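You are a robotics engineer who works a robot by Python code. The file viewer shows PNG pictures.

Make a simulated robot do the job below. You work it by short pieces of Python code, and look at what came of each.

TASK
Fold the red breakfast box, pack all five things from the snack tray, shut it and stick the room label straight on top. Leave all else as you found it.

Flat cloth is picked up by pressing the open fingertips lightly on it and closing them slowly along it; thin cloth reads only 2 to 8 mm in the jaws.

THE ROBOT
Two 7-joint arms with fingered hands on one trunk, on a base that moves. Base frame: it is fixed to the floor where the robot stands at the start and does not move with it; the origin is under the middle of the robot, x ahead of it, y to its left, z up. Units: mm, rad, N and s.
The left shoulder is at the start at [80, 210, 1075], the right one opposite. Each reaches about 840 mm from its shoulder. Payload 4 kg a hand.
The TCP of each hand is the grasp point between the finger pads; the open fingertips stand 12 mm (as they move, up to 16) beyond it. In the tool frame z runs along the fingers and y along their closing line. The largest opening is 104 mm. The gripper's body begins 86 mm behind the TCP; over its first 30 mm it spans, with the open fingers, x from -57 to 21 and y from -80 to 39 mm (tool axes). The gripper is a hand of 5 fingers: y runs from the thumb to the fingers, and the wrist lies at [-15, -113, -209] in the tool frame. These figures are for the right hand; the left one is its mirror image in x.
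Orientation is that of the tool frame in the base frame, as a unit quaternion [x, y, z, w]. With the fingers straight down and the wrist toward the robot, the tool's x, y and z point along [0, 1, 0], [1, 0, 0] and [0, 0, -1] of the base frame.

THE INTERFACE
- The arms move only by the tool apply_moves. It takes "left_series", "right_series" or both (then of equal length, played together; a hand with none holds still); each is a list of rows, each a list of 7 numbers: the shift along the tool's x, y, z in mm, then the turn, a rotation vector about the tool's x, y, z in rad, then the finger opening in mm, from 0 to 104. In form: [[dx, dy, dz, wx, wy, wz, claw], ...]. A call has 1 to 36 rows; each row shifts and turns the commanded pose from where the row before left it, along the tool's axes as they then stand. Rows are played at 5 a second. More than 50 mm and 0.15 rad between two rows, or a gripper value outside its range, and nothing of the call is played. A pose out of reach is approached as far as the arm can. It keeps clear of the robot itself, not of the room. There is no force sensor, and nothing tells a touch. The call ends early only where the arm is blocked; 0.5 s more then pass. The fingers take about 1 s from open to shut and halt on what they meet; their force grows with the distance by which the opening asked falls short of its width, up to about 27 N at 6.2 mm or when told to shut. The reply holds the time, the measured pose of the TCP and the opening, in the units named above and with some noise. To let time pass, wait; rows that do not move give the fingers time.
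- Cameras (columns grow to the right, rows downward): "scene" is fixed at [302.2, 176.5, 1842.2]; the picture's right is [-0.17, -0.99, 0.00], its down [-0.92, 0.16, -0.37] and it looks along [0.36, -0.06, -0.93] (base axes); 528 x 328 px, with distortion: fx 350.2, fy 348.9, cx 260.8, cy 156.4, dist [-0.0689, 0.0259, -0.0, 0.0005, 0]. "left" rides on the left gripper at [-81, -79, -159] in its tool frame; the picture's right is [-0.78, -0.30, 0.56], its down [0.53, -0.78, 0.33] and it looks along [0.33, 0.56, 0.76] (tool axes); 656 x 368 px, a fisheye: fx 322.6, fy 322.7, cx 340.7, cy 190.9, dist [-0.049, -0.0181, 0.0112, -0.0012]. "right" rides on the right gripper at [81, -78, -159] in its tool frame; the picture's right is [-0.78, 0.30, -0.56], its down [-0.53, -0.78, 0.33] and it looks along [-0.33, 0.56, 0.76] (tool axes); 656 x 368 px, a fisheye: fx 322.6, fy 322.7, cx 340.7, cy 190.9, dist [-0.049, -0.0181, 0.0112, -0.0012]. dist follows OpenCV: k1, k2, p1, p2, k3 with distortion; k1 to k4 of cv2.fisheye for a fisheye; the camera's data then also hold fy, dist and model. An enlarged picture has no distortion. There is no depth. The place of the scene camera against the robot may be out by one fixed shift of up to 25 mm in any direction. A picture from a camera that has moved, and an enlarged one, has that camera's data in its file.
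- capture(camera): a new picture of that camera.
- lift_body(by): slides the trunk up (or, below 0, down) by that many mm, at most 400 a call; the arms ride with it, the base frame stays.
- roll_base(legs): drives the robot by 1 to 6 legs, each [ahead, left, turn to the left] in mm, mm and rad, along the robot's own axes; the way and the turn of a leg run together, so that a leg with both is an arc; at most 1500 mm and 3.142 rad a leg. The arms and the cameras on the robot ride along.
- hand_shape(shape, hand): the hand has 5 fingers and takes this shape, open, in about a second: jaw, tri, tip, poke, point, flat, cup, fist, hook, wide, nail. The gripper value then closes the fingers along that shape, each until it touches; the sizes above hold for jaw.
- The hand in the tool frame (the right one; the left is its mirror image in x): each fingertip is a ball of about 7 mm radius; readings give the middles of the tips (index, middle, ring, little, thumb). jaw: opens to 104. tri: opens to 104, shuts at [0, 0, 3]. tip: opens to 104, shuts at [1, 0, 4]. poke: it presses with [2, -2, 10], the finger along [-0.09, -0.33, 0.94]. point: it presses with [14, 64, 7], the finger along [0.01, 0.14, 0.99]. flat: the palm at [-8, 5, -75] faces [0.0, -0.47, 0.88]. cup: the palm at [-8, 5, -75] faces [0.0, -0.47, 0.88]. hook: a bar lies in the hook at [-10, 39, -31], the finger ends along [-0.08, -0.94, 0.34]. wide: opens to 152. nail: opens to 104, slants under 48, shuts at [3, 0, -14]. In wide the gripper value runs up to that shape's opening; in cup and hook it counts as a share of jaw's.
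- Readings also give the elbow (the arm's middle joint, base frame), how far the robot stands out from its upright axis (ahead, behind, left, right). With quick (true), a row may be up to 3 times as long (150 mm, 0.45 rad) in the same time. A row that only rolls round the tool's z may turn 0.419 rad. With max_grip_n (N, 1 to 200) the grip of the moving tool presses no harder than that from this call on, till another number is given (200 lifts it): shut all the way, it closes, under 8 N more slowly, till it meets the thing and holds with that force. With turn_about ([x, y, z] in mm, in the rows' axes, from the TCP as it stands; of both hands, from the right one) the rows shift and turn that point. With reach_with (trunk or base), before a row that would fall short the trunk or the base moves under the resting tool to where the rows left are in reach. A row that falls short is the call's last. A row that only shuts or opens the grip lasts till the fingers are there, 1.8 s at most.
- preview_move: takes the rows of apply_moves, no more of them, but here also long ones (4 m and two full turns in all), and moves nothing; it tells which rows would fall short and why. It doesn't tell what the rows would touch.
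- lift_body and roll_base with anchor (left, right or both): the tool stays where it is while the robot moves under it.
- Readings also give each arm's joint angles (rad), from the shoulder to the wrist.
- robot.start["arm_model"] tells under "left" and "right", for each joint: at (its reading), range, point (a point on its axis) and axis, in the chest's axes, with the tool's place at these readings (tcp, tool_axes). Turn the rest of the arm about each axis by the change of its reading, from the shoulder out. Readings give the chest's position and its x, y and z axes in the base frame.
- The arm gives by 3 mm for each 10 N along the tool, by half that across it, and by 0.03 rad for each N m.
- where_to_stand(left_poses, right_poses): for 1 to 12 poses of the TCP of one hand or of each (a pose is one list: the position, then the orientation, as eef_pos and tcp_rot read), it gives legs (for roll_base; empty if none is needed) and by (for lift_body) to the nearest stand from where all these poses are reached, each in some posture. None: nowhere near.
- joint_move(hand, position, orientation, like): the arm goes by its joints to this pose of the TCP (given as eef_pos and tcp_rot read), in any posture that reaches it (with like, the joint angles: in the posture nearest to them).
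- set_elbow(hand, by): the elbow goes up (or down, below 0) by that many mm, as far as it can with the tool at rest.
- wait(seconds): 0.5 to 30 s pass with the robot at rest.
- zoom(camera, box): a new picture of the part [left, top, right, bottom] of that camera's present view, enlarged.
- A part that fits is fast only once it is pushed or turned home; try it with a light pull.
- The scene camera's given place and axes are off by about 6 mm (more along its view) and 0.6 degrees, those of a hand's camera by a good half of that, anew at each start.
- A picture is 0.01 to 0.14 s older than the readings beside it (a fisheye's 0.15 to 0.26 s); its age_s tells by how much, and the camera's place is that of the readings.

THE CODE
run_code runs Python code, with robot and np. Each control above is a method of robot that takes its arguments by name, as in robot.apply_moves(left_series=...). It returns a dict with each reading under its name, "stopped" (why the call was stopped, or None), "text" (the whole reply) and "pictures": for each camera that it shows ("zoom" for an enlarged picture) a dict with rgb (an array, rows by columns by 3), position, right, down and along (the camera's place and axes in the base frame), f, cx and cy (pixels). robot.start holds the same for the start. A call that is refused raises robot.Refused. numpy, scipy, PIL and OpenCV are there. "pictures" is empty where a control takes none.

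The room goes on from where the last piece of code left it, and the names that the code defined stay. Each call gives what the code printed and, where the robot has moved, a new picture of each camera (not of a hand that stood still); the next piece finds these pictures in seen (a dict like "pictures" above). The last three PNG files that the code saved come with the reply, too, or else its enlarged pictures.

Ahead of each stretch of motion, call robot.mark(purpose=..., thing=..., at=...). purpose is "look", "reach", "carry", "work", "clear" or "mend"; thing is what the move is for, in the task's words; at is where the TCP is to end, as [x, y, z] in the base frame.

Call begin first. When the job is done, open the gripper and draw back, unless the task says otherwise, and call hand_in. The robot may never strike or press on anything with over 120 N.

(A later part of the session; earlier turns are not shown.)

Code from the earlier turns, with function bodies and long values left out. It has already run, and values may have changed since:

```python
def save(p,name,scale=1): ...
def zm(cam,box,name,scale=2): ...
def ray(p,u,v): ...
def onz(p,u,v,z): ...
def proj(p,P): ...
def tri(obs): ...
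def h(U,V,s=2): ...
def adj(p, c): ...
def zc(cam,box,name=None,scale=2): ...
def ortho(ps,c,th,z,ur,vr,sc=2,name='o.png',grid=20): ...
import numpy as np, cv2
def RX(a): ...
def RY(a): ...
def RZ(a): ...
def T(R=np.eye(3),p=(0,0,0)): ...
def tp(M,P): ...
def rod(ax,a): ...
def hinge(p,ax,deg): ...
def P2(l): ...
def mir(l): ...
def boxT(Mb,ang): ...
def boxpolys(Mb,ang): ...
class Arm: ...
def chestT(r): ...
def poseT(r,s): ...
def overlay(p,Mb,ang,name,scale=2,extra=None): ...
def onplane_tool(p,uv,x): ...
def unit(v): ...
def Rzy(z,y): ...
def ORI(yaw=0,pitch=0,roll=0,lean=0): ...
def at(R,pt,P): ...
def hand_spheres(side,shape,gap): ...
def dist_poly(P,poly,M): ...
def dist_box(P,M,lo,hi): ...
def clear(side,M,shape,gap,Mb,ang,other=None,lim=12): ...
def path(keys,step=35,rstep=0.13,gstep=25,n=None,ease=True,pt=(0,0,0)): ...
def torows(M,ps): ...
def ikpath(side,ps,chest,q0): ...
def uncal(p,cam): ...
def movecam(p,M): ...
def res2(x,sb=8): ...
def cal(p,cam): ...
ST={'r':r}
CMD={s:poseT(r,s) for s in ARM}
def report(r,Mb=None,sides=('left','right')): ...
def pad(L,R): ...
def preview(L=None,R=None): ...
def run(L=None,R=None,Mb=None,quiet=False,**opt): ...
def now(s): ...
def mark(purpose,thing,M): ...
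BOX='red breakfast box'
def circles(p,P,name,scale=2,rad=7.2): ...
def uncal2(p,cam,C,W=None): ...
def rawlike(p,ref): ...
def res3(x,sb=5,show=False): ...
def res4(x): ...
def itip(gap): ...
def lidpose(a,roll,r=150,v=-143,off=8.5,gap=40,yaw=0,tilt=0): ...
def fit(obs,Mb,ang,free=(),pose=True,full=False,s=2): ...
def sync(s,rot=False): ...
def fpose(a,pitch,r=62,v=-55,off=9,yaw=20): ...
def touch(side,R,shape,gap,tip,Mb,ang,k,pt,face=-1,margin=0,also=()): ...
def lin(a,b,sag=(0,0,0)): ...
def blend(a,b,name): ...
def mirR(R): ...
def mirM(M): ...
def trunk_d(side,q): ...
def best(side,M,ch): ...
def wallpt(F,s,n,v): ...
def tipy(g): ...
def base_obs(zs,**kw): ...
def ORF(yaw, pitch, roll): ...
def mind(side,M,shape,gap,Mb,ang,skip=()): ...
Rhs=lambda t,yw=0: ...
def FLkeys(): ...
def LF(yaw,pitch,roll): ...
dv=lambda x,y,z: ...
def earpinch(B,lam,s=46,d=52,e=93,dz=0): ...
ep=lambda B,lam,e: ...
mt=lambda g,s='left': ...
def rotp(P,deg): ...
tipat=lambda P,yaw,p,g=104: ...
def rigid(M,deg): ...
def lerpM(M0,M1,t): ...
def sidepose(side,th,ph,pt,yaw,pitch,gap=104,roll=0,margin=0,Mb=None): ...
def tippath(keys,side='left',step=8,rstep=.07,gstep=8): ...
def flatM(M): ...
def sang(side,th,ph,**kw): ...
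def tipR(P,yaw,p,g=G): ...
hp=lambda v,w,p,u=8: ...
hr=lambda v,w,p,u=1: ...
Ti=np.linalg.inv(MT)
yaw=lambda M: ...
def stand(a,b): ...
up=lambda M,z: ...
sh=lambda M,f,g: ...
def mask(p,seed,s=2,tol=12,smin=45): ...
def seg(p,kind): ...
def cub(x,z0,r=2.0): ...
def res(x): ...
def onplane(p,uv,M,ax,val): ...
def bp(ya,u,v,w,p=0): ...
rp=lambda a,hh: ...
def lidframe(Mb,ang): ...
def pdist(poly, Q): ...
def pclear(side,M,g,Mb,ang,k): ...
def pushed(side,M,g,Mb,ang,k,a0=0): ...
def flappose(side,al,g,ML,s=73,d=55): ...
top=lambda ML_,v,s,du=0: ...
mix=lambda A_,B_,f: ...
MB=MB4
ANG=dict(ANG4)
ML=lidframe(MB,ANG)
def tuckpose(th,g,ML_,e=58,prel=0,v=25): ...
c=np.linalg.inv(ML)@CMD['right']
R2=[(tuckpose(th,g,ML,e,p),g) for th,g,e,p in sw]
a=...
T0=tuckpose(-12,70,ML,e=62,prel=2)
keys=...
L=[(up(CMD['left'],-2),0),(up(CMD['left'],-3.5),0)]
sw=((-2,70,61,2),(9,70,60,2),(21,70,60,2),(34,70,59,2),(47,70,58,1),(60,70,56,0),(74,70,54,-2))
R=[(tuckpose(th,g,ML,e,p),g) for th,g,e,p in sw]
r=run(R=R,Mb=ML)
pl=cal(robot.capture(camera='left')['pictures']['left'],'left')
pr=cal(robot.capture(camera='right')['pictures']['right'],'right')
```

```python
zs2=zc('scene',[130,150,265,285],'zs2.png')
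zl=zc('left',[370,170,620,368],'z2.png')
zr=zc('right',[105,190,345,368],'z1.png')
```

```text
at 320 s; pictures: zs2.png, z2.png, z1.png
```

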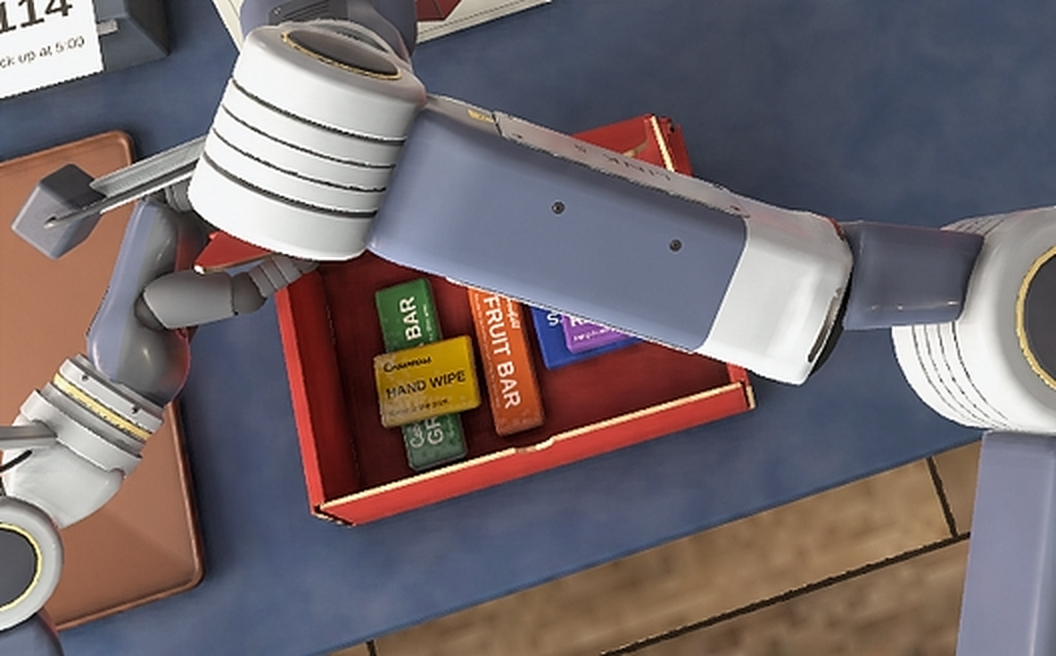

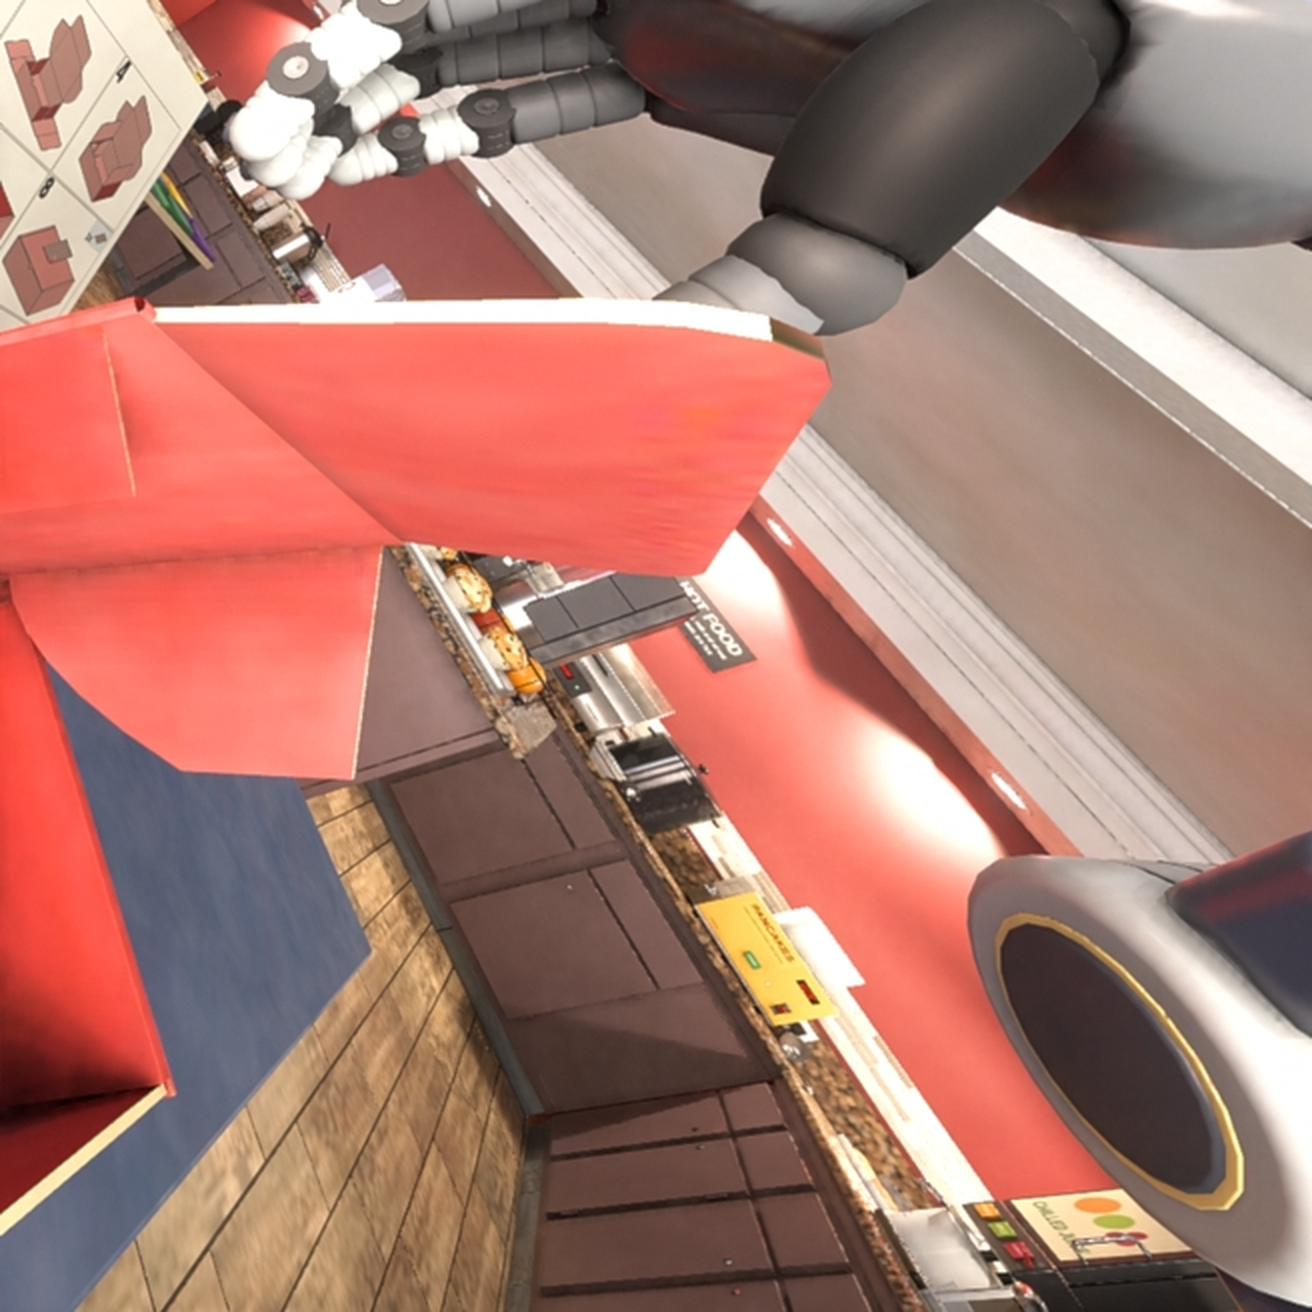

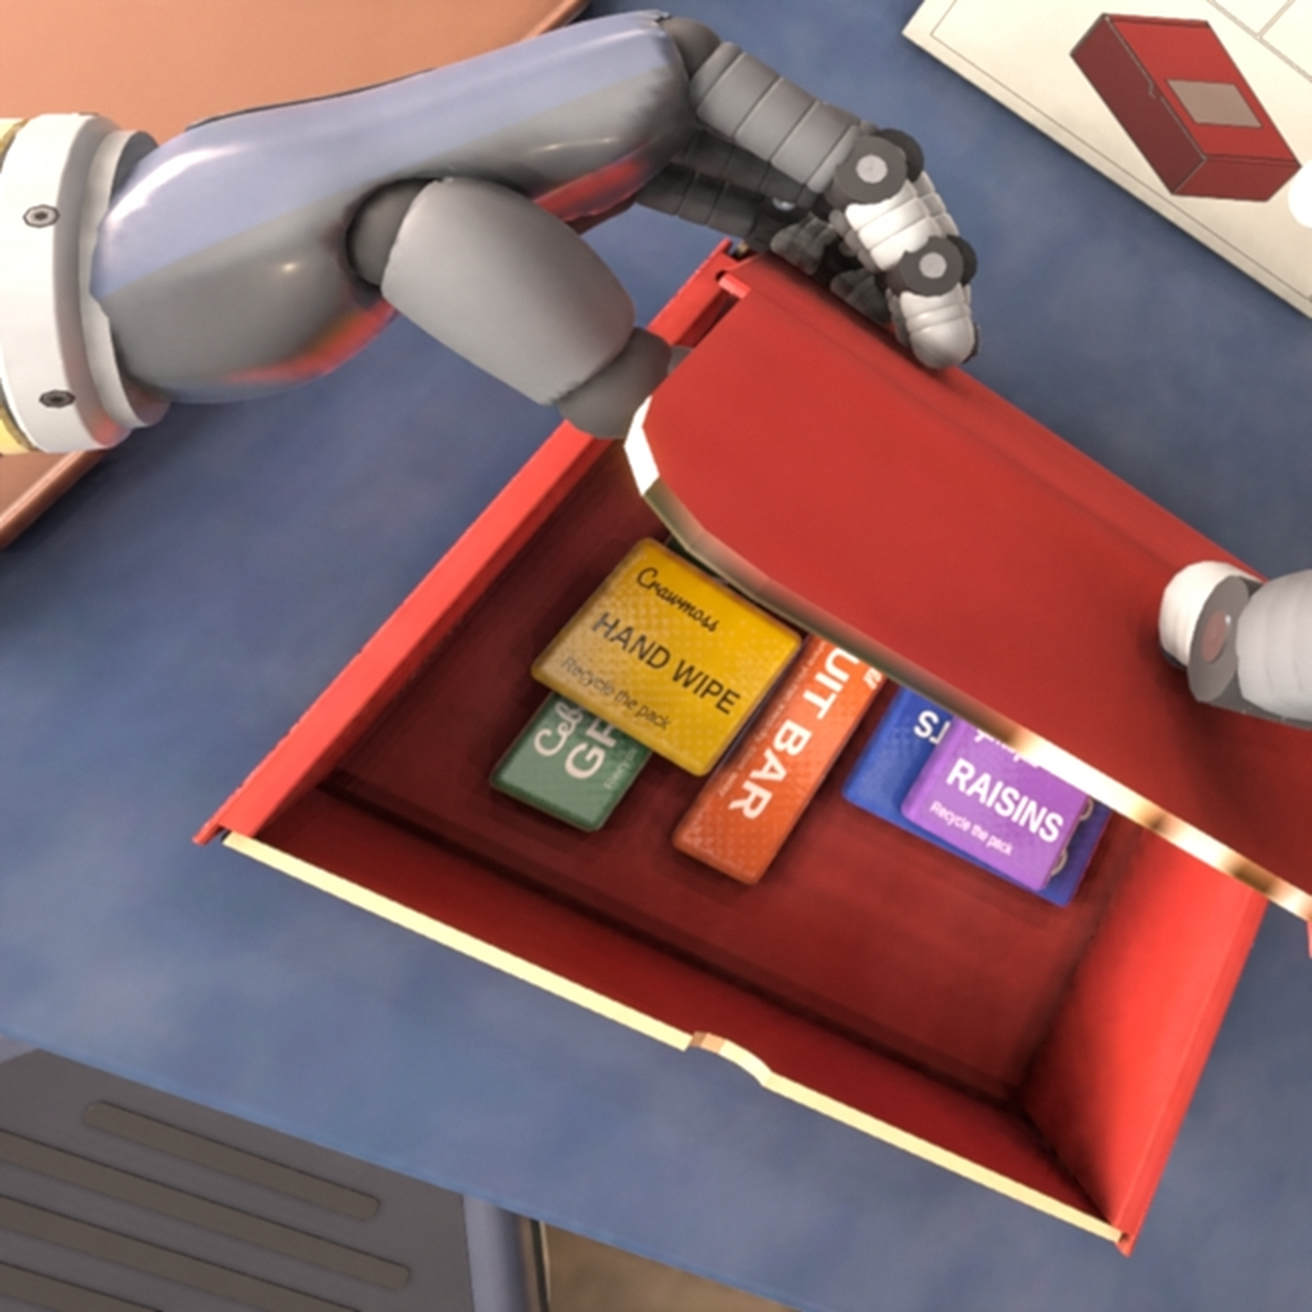

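```python
obs=base_obs(zs2,FL=(323,504),FR=(741,385),nL=(515,452),nR=(553,441))+[(zs2,'base',(-82.5,124,0),(351,526)),(zs2,'base',(-82.5,-124,0),(750,409)),(zs2,'B',(162.7,-122.6,1.5),(668,119))]
obs+=[(zr,'F',(-162,122.7,1.5),(226,837)),(zr,'F',(-162,-122.7,1.5),(1120,1238)),(zr,'F',(-162,10,1.5),(690,1041)),(zr,'F',(-162,-10,1.5),(769,1079)),(zr,'lid',(322,114.7,0),(722,276)),(zr,'tuck',(390.7,103.8,1.5),(651,487))]
obs+=[(zl,'dR',(289.8,-186,3),(353,779)),(zl,'dR',(232.4,-186,3),(181,770)),(zl,'lid',(322,114.7,1.5),(141,304)),(zl,'F',(-162,-122.7,1.5),(163,1088)),(zl,'tuck',(390.7,103.8,1.5),(771,327)),(zl,'tuck',(321.9,-109.8,3),(400,541))]
MB4,ANG4=fit(obs,MB,{**ANG,'lid':20,'tuck':20},free=('B','lid','dR','tuck'),full=True)
print([tp(Ti@MB4,(a,b,0)).round(1).tolist() for a in(-81,81) for b in(-125,125)])
MB4,ANG4=fit(obs,MB,{**ANG,'lid':20,'tuck':20},free=('B','lid','dR','tuck'))
print((Ti@MB4).round(2))
ML4=lidframe(MB4,ANG4)
for s in CMD: print(s,tp(np.linalg.inv(ML4)@poseT(ST['r'],s),ST['r'][s+'_fingertips']).round(1).tolist())
print(pclear('right',poseT(ST['r'],'right'),64,MB4,ANG4,'tuck'))
overlay(pl,MB4,ANG4,'l.png')
```

```text
fit [12.8  2.6 -5.9] {'B': np.float64(84.7), 'lid': np.float64(23.5), 'dR': np.float64(84.9), 'tuck': np.float64(13.2)} [-0.5  0.6  0.2] res [-0.3, 2.2, 2.2, -0.6, 2.7, -1.2, 0.6, -0.7, 5.0, 1.0, 2.1, 1.5, 2.7, -0.2, -0.7, -2.1, -1.9, -1.1, -0.8, 0.1, -3.3, -1.8, 1.1, -2.0, -0.2, -1.5, -0.6, -0.1, 0.2, -0.3, 0.5, 0.2, 2.1, -0.7, 1.6, 0.3, -0.1, 1.7]
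[[60.1, 613.7, -0.0], [67.0, 863.6, 0.7], [222.1, 609.2, -1.6], [228.9, 859.1, -1.0]]
fit [13.5  2.2 -5.9] {'B': np.float64(84.0), 'lid': np.float64(23.9), 'dR': np.float64(86.9), 'tuck': np.float64(12.9)}  res [-0.1, 2.3, 2.3, -0.4, 2.8, -1.1, 0.7, -0.5, 5.3, 0.2, 2.2, 0.7, 2.5, -1.4, -0.6, -2.1, -1.9, -0.8, -0.9, 0.1, -3.4, -1.7, 0.6, -2.2, -1.1, -1.5, -0.3, -0.2, -0.0, -0.9, 1.0, -0.1, 2.3, -0.4, 3.2, 0.0, 1.6, 1.4]
[[ 1.0000e+00  3.0000e-02  0.0000e+00  1.4522e+02]
 [-3.0000e-02  1.0000e+00  0.0000e+00  7.3612e+02]
 [ 0.0000e+00  0.0000e+00  1.0000e+00  0.0000e+00]
 [ 0.0000e+00  0.0000e+00  0.0000e+00  1.0000e+00]]
left [[10.7, 70.5, 94.3], [9.5, 69.8, 78.0], [7.9, 71.5, 59.8], [6.8, 83.8, 43.9], [-11.0, 66.5, 91.8]]
right [[73.9, 38.8, 164.9], [77.0, 22.5, 162.9], [79.8, 6.6, 165.5], [89.0, -9.7, 176.7], [2.3, 24.7, 195.0]]
(np.float64(1.4226582368687177), 'ttip', array([357.15129806,  25.09923482, -10.22265824]))
at 320 s; pictures: l.png
```

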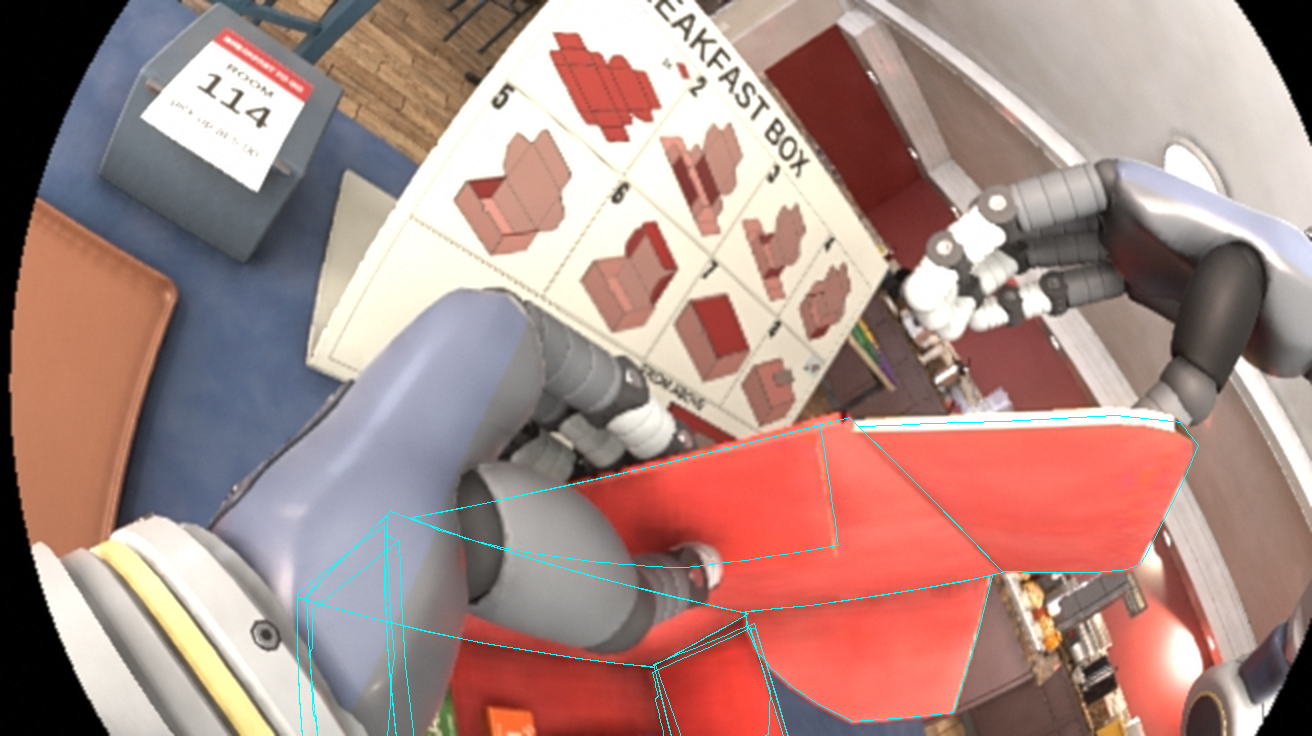

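```python
MB=MB4;Mi=np.linalg.inv(MB);ANG=dict(ANG4);ANG['dR']=86.5;ML=lidframe(MB,ANG)
c=np.linalg.inv(ML)@CMD['right'];print(c.round(2))
sw=((2,70,46,-20),(-4,70,60,-19),(4,70,68,-18),(16,70,68,-18),(28,70,67,-18),(39,70,65,-18),(50,70,62,-18))
R=[(tuckpose(th,g,ML,e,p,v=30),g) for th,g,e,p in sw]
for M,g in R: print(tp(np.linalg.inv(ML),M[:3,3]).round(0),best('right',M,chestT(ST['r'])))
preview(R=R)
mark('mend',BOX,R[-1][0])
r=run(R=R,Mb=ML);report(r,ML,['left'])
pl=cal(robot.capture(camera='left')['pictures']['left'],'left');overlay(pl,MB,{**ANG,'tuck':50},'l.png')
pr=cal(robot.capture(camera='right')['pictures']['right'],'right');overlay(pr,MB,{**ANG,'tuck':50},'r.png')
```

```text
[[-1.0000e-01  9.2000e-01 -3.8000e-01  3.9010e+01]
 [ 9.9000e-01  1.0000e-01 -1.0000e-02  3.0260e+01]
 [ 3.0000e-02 -3.7000e-01 -9.3000e-01  1.8067e+02]
 [ 0.0000e+00  0.0000e+00  0.0000e+00  1.0000e+00]]
[ 48.  30. 193.] 0.29
[ 54.  30. 207.] 0.28
[ 45.  30. 217.] 0.26
[ 31.  30. 216.] 0.26
[ 17.  30. 212.] 0.26
[  7.  30. 205.] 0.26
[ -1.  30. 195.] 0.28
7 rows: every row is in reach
right fingertips at the last pose, as now bent (base frame): [[601.0, 369.0, 1044.0], [604.0, 352.0, 1044.0], [605.0, 336.0, 1047.0], [609.0, 321.0, 1061.0], [522.0, 355.0, 1045.0]]
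right tcp [ -0.8  29.5 197.6] err [ 0.1 -0.5  2.5] [ 0.003  0.002 -0.001] gap 70.0 q [ 0.23  1.83 -1.18  1.42  1.16 -1.74  1.11]
    tips tool [[5.7, 39.8, 3.7], [-10.9, 41.7, 4.4], [-26.9, 41.7, 1.0], [-43.6, 44.3, -12.8], [-0.4, -43.6, 1.8]] 
    tips [[35.9, 35.2, 181.7], [37.5, 18.6, 180.4], [38.5, 2.6, 183.6], [45.3, -14.2, 195.9], [-42.8, 29.1, 209.4]]
t 321.5 stopped None chest [32.8, 305.1, 1076.7]
left tcp [ 5.1 72.9 89.1] err [-3.7  0.5  0.9] [-0.004 -0.012 -0.011] gap 11.2 q [ 0.55  0.48 -0.65  1.61  1.4  -0.78  0.63]
    tips tool [[-5.8, 4.4, 1.7], [11.6, 9.2, 2.1], [27.6, 13.2, 1.3], [42.4, 19.3, -11.2], [3.2, -14.9, 2.7]] 
    tips [[11.3, 71.7, 93.1], [10.0, 71.6, 75.1], [8.4, 72.7, 58.7], [8.1, 85.7, 43.0], [-9.8, 68.9, 91.0]]
t 321.5 stopped None chest [32.8, 305.1, 1076.7]
at 321 s; pictures: scene, right, l.png, r.png
```

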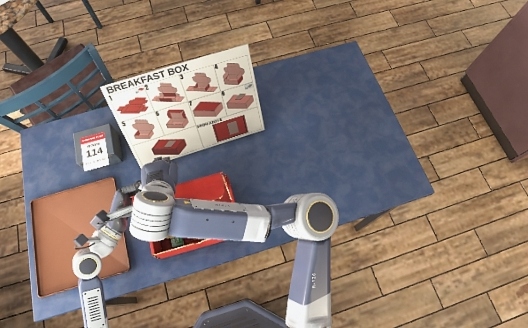

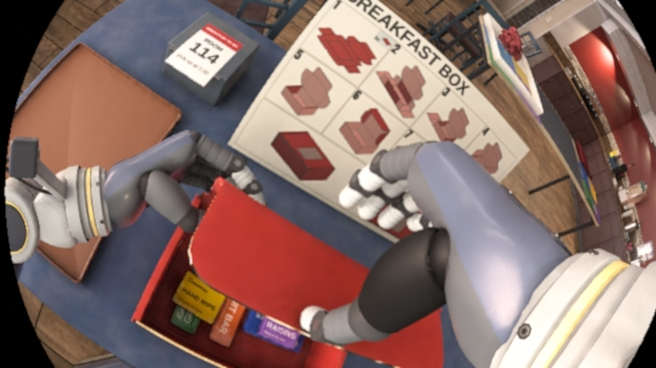

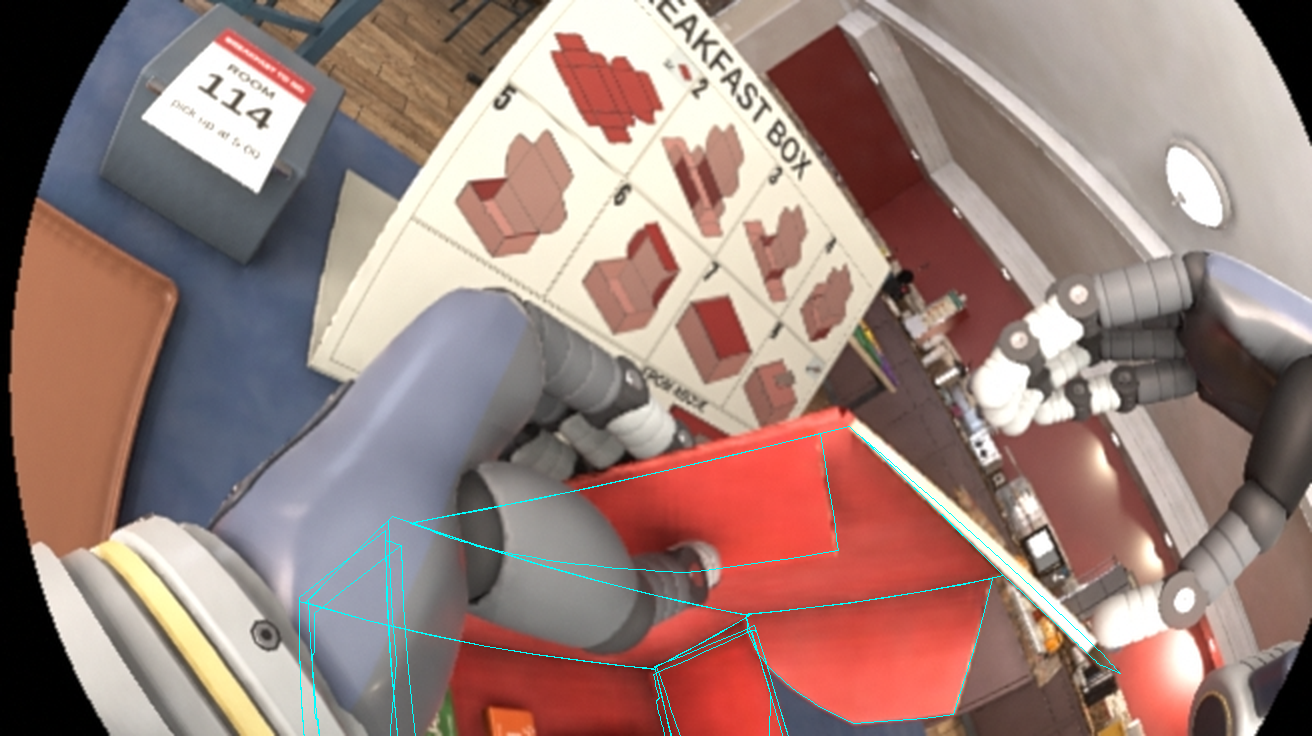

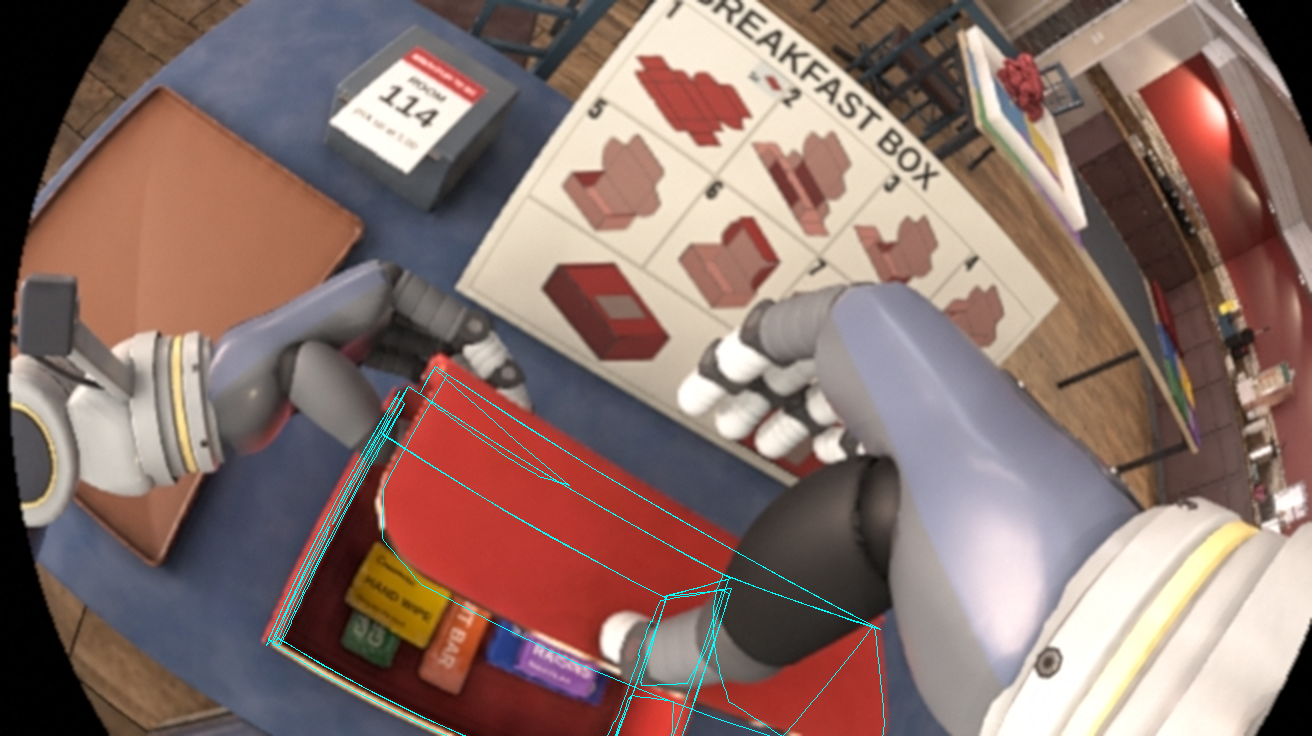

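```python
ps=cal(robot.capture(camera='scene')['pictures']['scene'],'scene')
print(proj(ps,tp(MB,(0,0,100))))
c=proj(ps,tp(MB,(30,0,130)))[0]
z=zc('scene',[int(c[0]-75),int(c[1]-55),int(c[0]+75),int(c[1]+55)],'s.png')
pl=cal(robot.capture(camera='left')['pictures']['left'],'left');pr=cal(robot.capture(camera='right')['pictures']['right'],'right')
A=dict(ANG,tuck=49)
overlay(pl,MB,A,'l.png');overlay(pr,MB,A,'r.png')
report(ST['r'],MB)
```

```text
[[191.0372359  213.39382444]]
Traceback (most recent call last):
  File "code220", line 7, in <module>
    overlay(pl,MB,A,'l.png');overlay(pr,MB,A,'r.png')
    ~~~~~~~^^^^^^^^^^^^^^^^^
  File "code10", line 76, in overlay
    for k,P in boxpolys(Mb,ang).items():
               ~~~~~~~~^^^^^^^^
TypeError: 'dict' object is not callable
at 321 s; pictures: s.png
```

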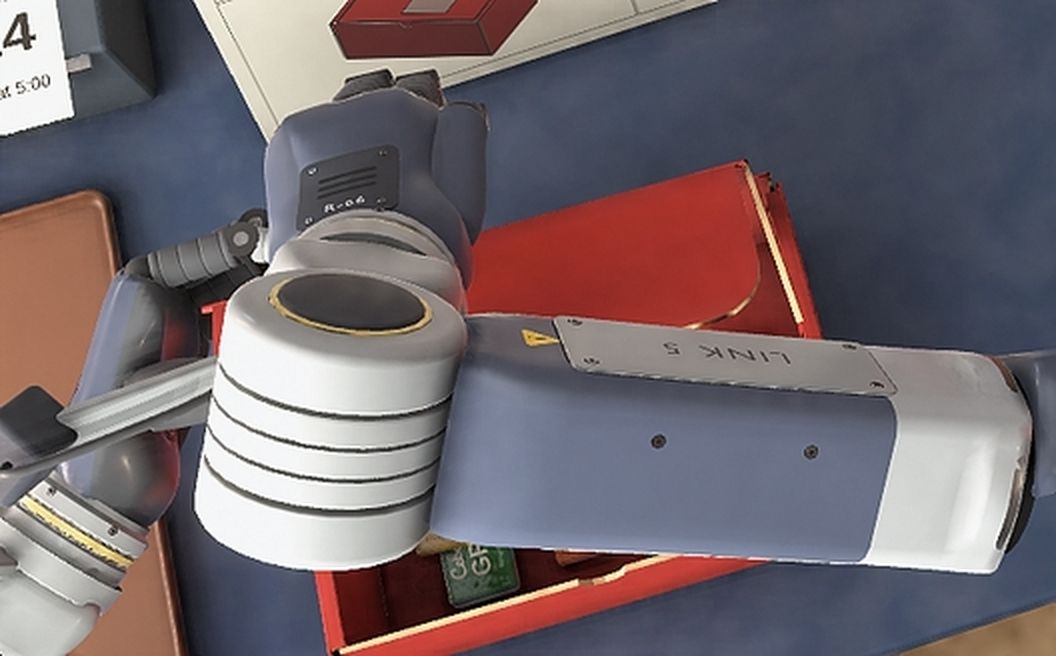

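```python
import types
A=lambda x,*a,**k: np.array(x,*a,**k) if (a or k) else np.array(x,float)
AN=dict(ANG,tuck=49)
overlay(pl,MB,AN,'l.png');overlay(pr,MB,AN,'r.png')
report(ST['r'],MB)
print(np.allclose(lidframe(MB,ANG),ML))
print(clear('right',CMD['right'],'jaw',70,MB,AN))
```

```text
left tcp [ 66.9  72.9 169. ] err [-3.8  0.5 -0.3] [-0.    -0.012 -0.012] gap 11.2 q [ 0.55  0.48 -0.65  1.61  1.4  -0.78  0.63]
    tips tool [[-5.8, 4.4, 1.7], [11.6, 9.2, 2.1], [27.6, 13.2, 1.3], [42.4, 19.3, -11.2], [3.2, -14.9, 2.7]] 
    tips [[71.6, 71.7, 174.7], [76.0, 71.6, 157.2], [79.5, 72.7, 141.1], [84.0, 85.7, 126.1], [52.3, 68.9, 166.2]]
right tcp [ 28.   29.5 270.4] err [-0.7 -0.5  2.4] [0.003 0.002 0.   ] gap 70.0 q [ 0.23  1.83 -1.18  1.42  1.16 -1.74  1.11]
    tips tool [[5.7, 39.8, 3.7], [-10.9, 41.7, 4.4], [-26.9, 41.7, 1.0], [-43.6, 44.3, -12.8], [-0.4, -43.6, 1.8]] 
    tips [[67.8, 35.2, 266.6], [69.7, 18.6, 265.9], [69.7, 2.6, 269.2], [72.3, -14.2, 283.0], [-15.6, 29.1, 268.7]]
t 321.5 stopped None chest [32.8, 305.1, 1076.7]
True
[('tuck', 'ttip', -1.0)]
at 321 s; pictures: l.png, r.png
```

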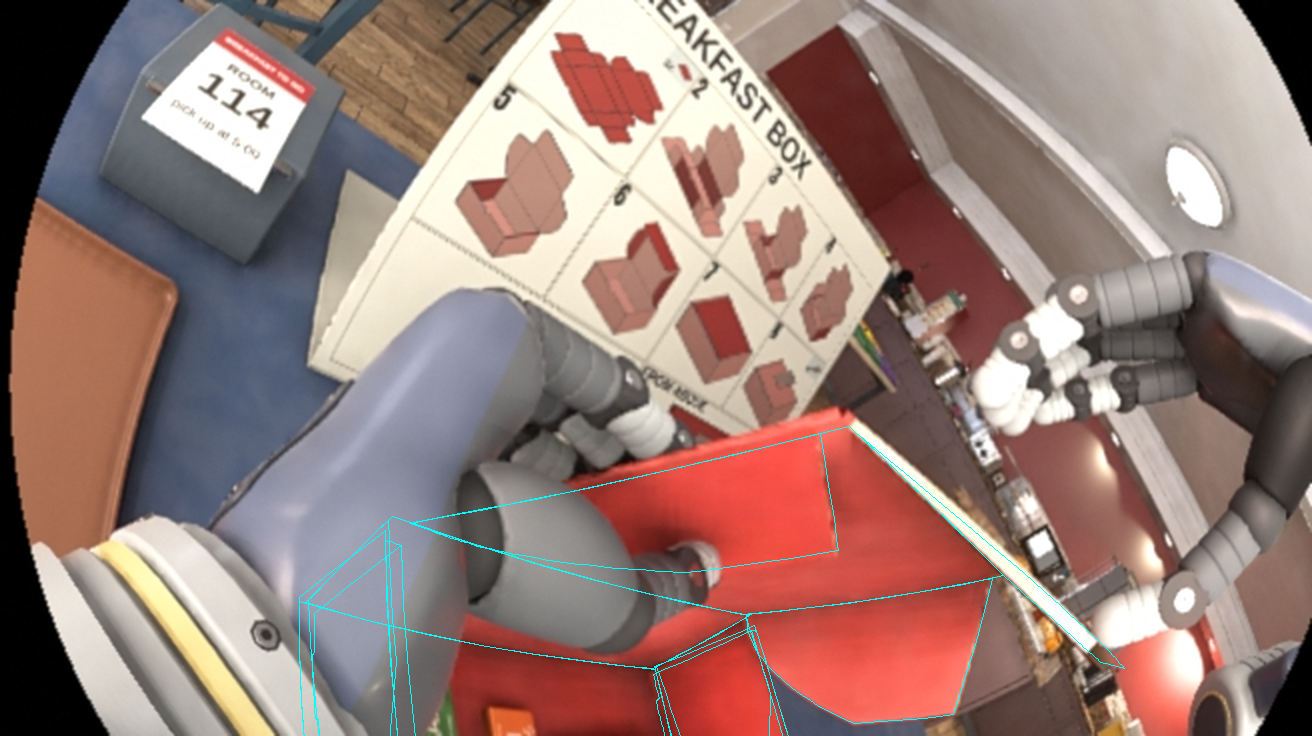

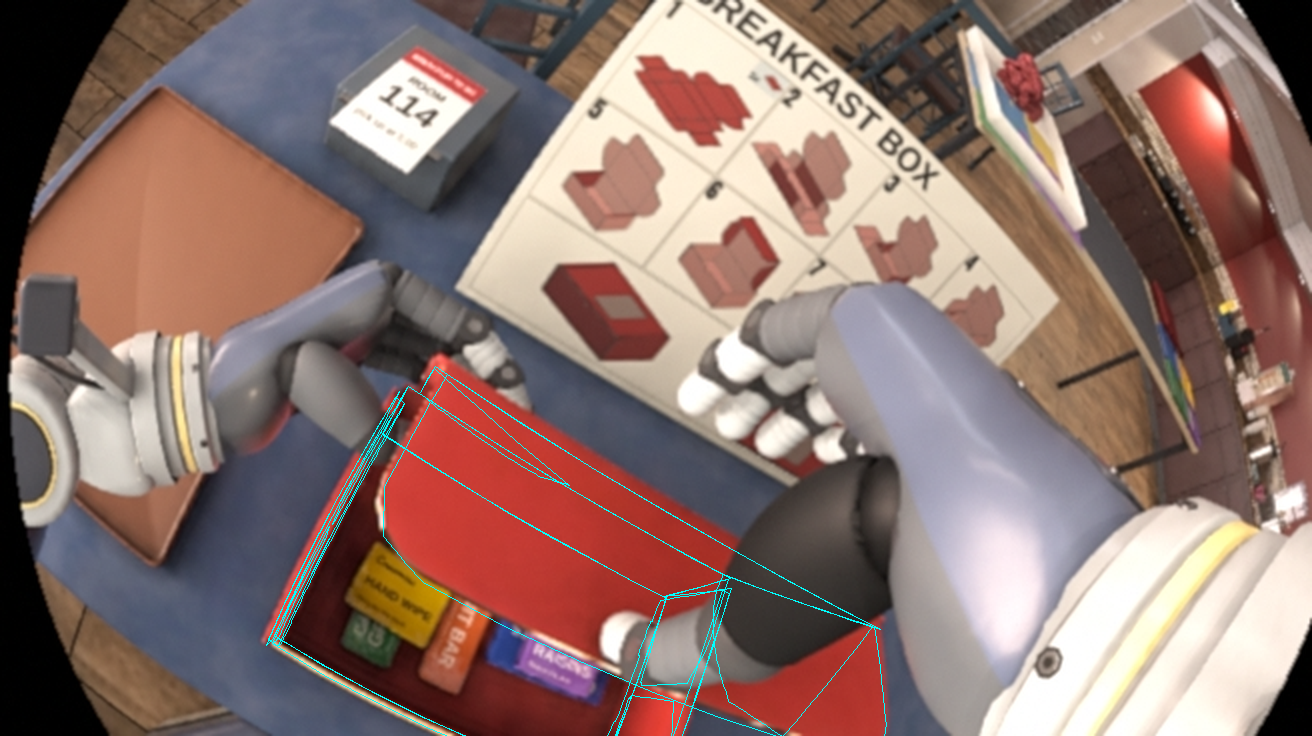

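```python
keys=[now('right'),(tuckpose(62,68,ML,e=57,prel=-18,v=30),68),(tuckpose(74,66,ML,e=54,prel=-18,v=30),66),(tuckpose(86,64,ML,e=51,prel=-18,v=30),64)]
Rr=path(keys,step=7)
for M,g in Rr: print(tp(np.linalg.inv(ML),M[:3,3]).round(1),round(g,1))
for th,(M,g) in zip((62,74,86),keys[1:]): print(clear('right',M,'jaw',g,MB,dict(ANG,tuck=th),other=('left',CMD['left'],'jaw',11)) if False else clear('right',M,'jaw',g,MB,dict(ANG,tuck=th)))
preview(R=Rr)
```

```text
[ -2.1  30.  192.4] 69.5
[ -4.6  30.  187.1] 68.6
[ -6.9  30.  181.6] 67.7
[ -9.1  30.  176.1] 66.7
[-10.9  30.  170.6] 65.6
[-11.9  30.  164.7] 64.5
[-12.1  30.  161.8] 64.0
[('tuck', 'ttip', 0.1)]
[('tuck', 'ttip', 0.1)]
[('tuck', 'ttip', 0.1)]
7 rows: every row is in reach
right fingertips at the last pose, as now bent (base frame): [[600.0, 369.0, 1009.0], [603.0, 352.0, 1009.0], [605.0, 336.0, 1012.0], [609.0, 321.0, 1026.0], [516.0, 354.0, 1011.0]]
at 321 s; pictures: scene
```

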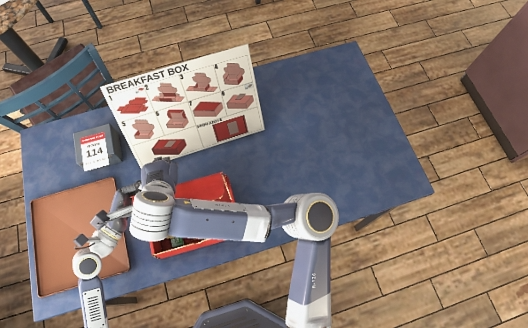

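```python
mark('work',BOX,Rr[-1][0])
r=run(R=Rr,Mb=MB,max_grip_n=200)
def looks(ang,names=('l.png','r.png'),cams=('left','right')):
    out={}
    for c_,n_ in zip(cams,names):
        p_=cal(robot.capture(camera=c_)['pictures'][c_],c_);overlay(p_,MB,ang,n_);out[c_]=p_
    return out
PP=looks(dict(ANG,tuck=85))
```

```text
right tcp [ 26.9  29.8 233.4] err [-1.3 -0.2  0.6] [0.005 0.006 0.   ] gap 66.4 q [ 0.25  1.75 -1.22  1.49  1.11 -1.71  1.16]
    tips tool [[5.7, 38.9, 4.2], [-10.6, 40.7, 4.0], [-27.2, 39.5, 0.8], [-42.5, 40.7, -12.2], [1.6, -39.7, 4.0]] 
    tips [[65.8, 35.5, 229.0], [67.6, 19.2, 229.1], [66.4, 2.6, 232.2], [67.7, -12.8, 245.1], [-12.8, 31.4, 229.7]]
t 323.2 stopped None chest [32.8, 305.0, 1076.7]
at 323 s; pictures: scene, right, l.png, r.png
```

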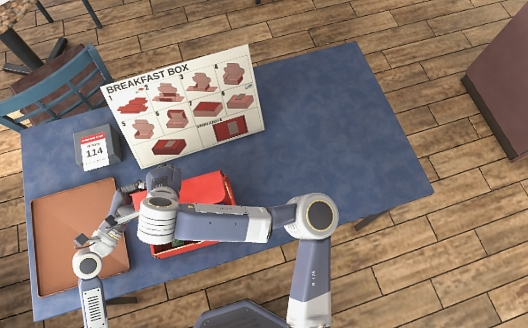

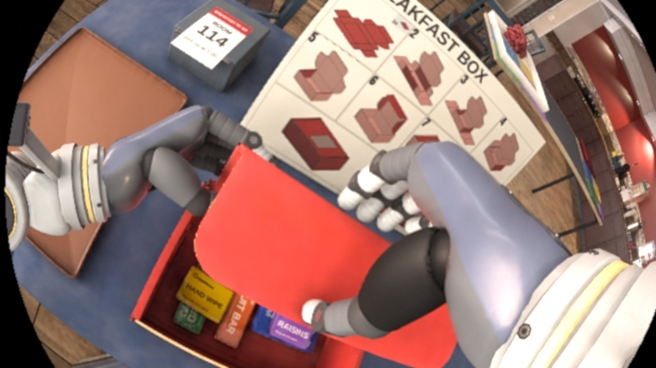

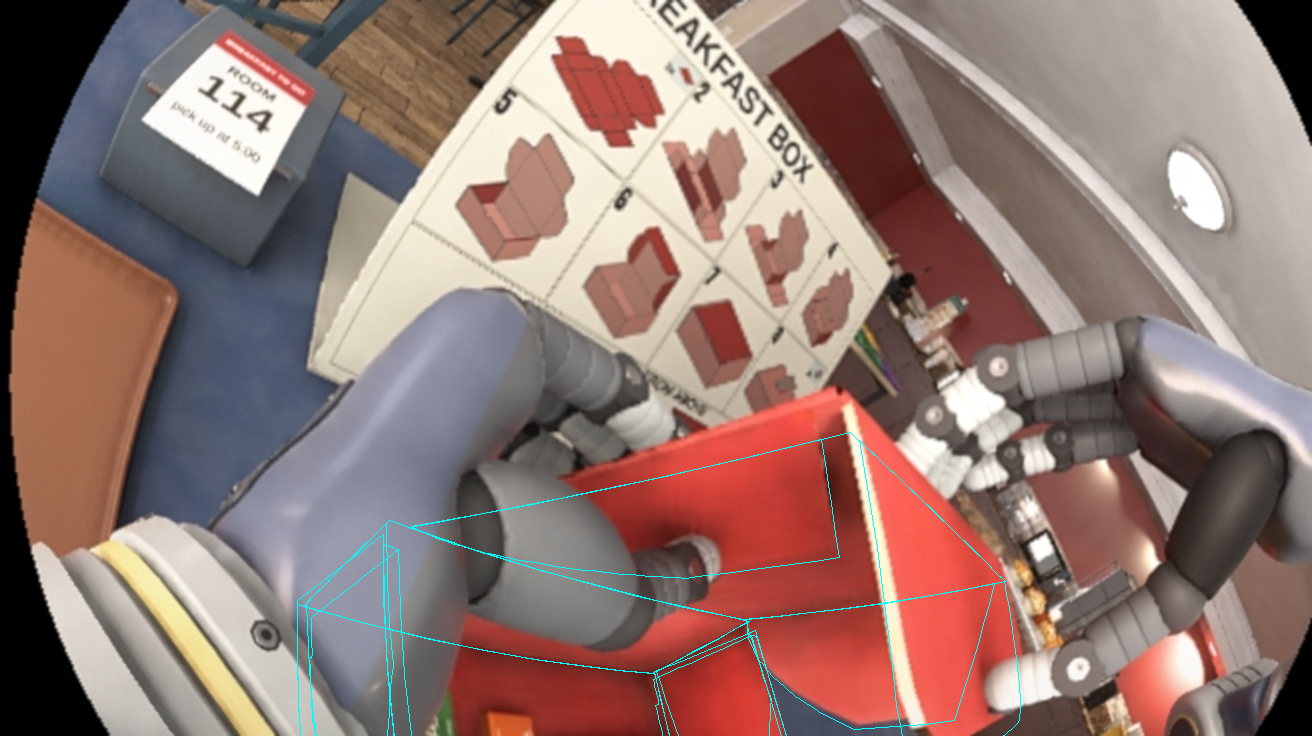

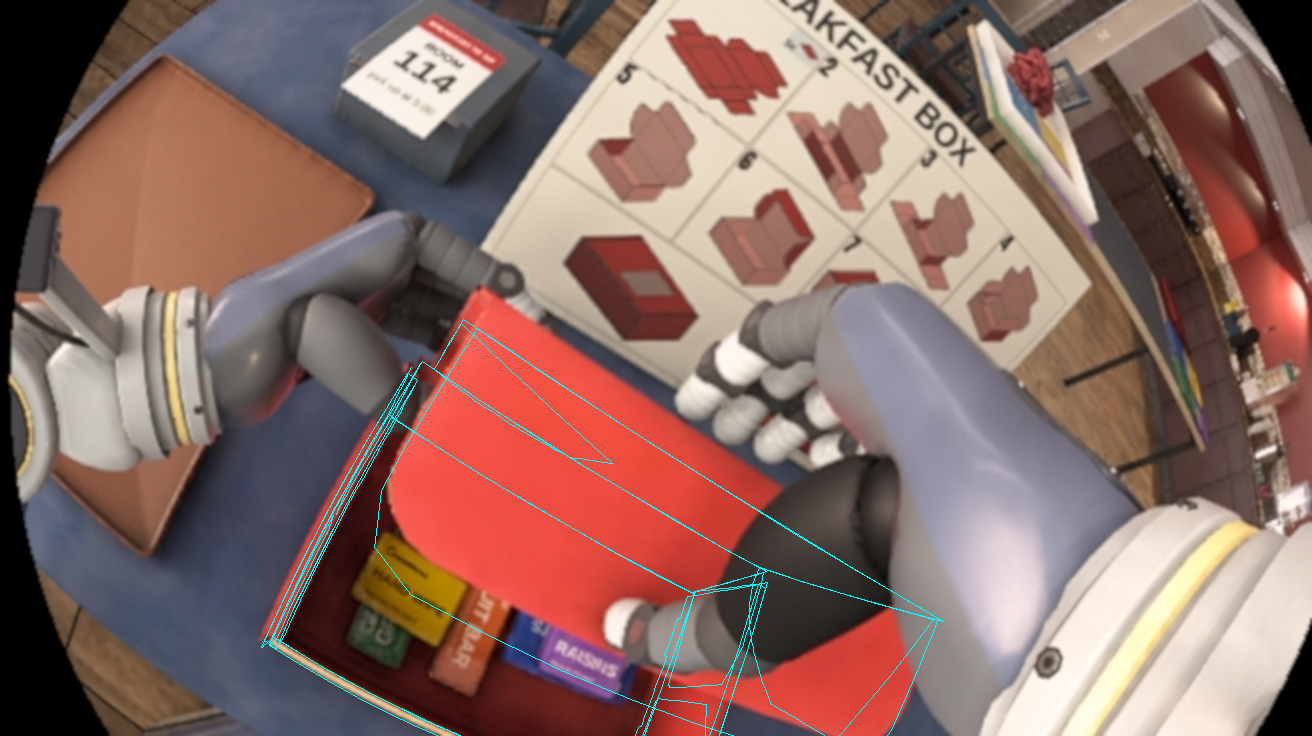

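```python
pl,pr=PP['left'],PP['right']
obs=[(pl,'lid',(321.9,114.7,1.5),(840,390)),(pr,'lid',(321.9,114.7,1.5),(480,289)),(pr,'tuck',(390.7,103.8,1.5),(396,521)),(pr,'tuck',(397,89,1.5),(428,564)),(pr,'F',(-162,122.7,1.5),(272,645))]
Mb2,an2=fit(obs,MB,dict(ANG,tuck=85),free=('lid','tuck'),pose=False)
overlay(pl,Mb2,an2,'l.png');overlay(pr,Mb2,an2,'r.png')
Ts=boxT(Mb2,an2);Mr=poseT(ST['r'],'right');tips=tp(Mr,ST['r']['right_fingertips'])
print(tp(np.linalg.inv(Ts['tuck']),tips[4])-[321.9,0,0]);print(tp(np.linalg.inv(lidframe(Mb2,an2)),tips))
```

```text
fit [0. 0. 0.] {'lid': np.float64(20.3), 'tuck': np.float64(84.6)}  res [0.9, -0.4, 0.6, 0.8, -1.1, -0.9, 0.2, 0.5, -1.3, 0.4]
[63.37310485 31.39336311 -1.14702759]
[[ 13.14620075  35.50057508 147.64961737]
 [ 14.92012065  19.19997173 147.31266228]
 [ 14.5545568    2.58530799 150.63821663]
 [ 19.00200353 -12.77432745 162.83788125]
 [-62.82717953  31.39336311 167.79871906]]
at 323 s; pictures: l.png, r.png
```

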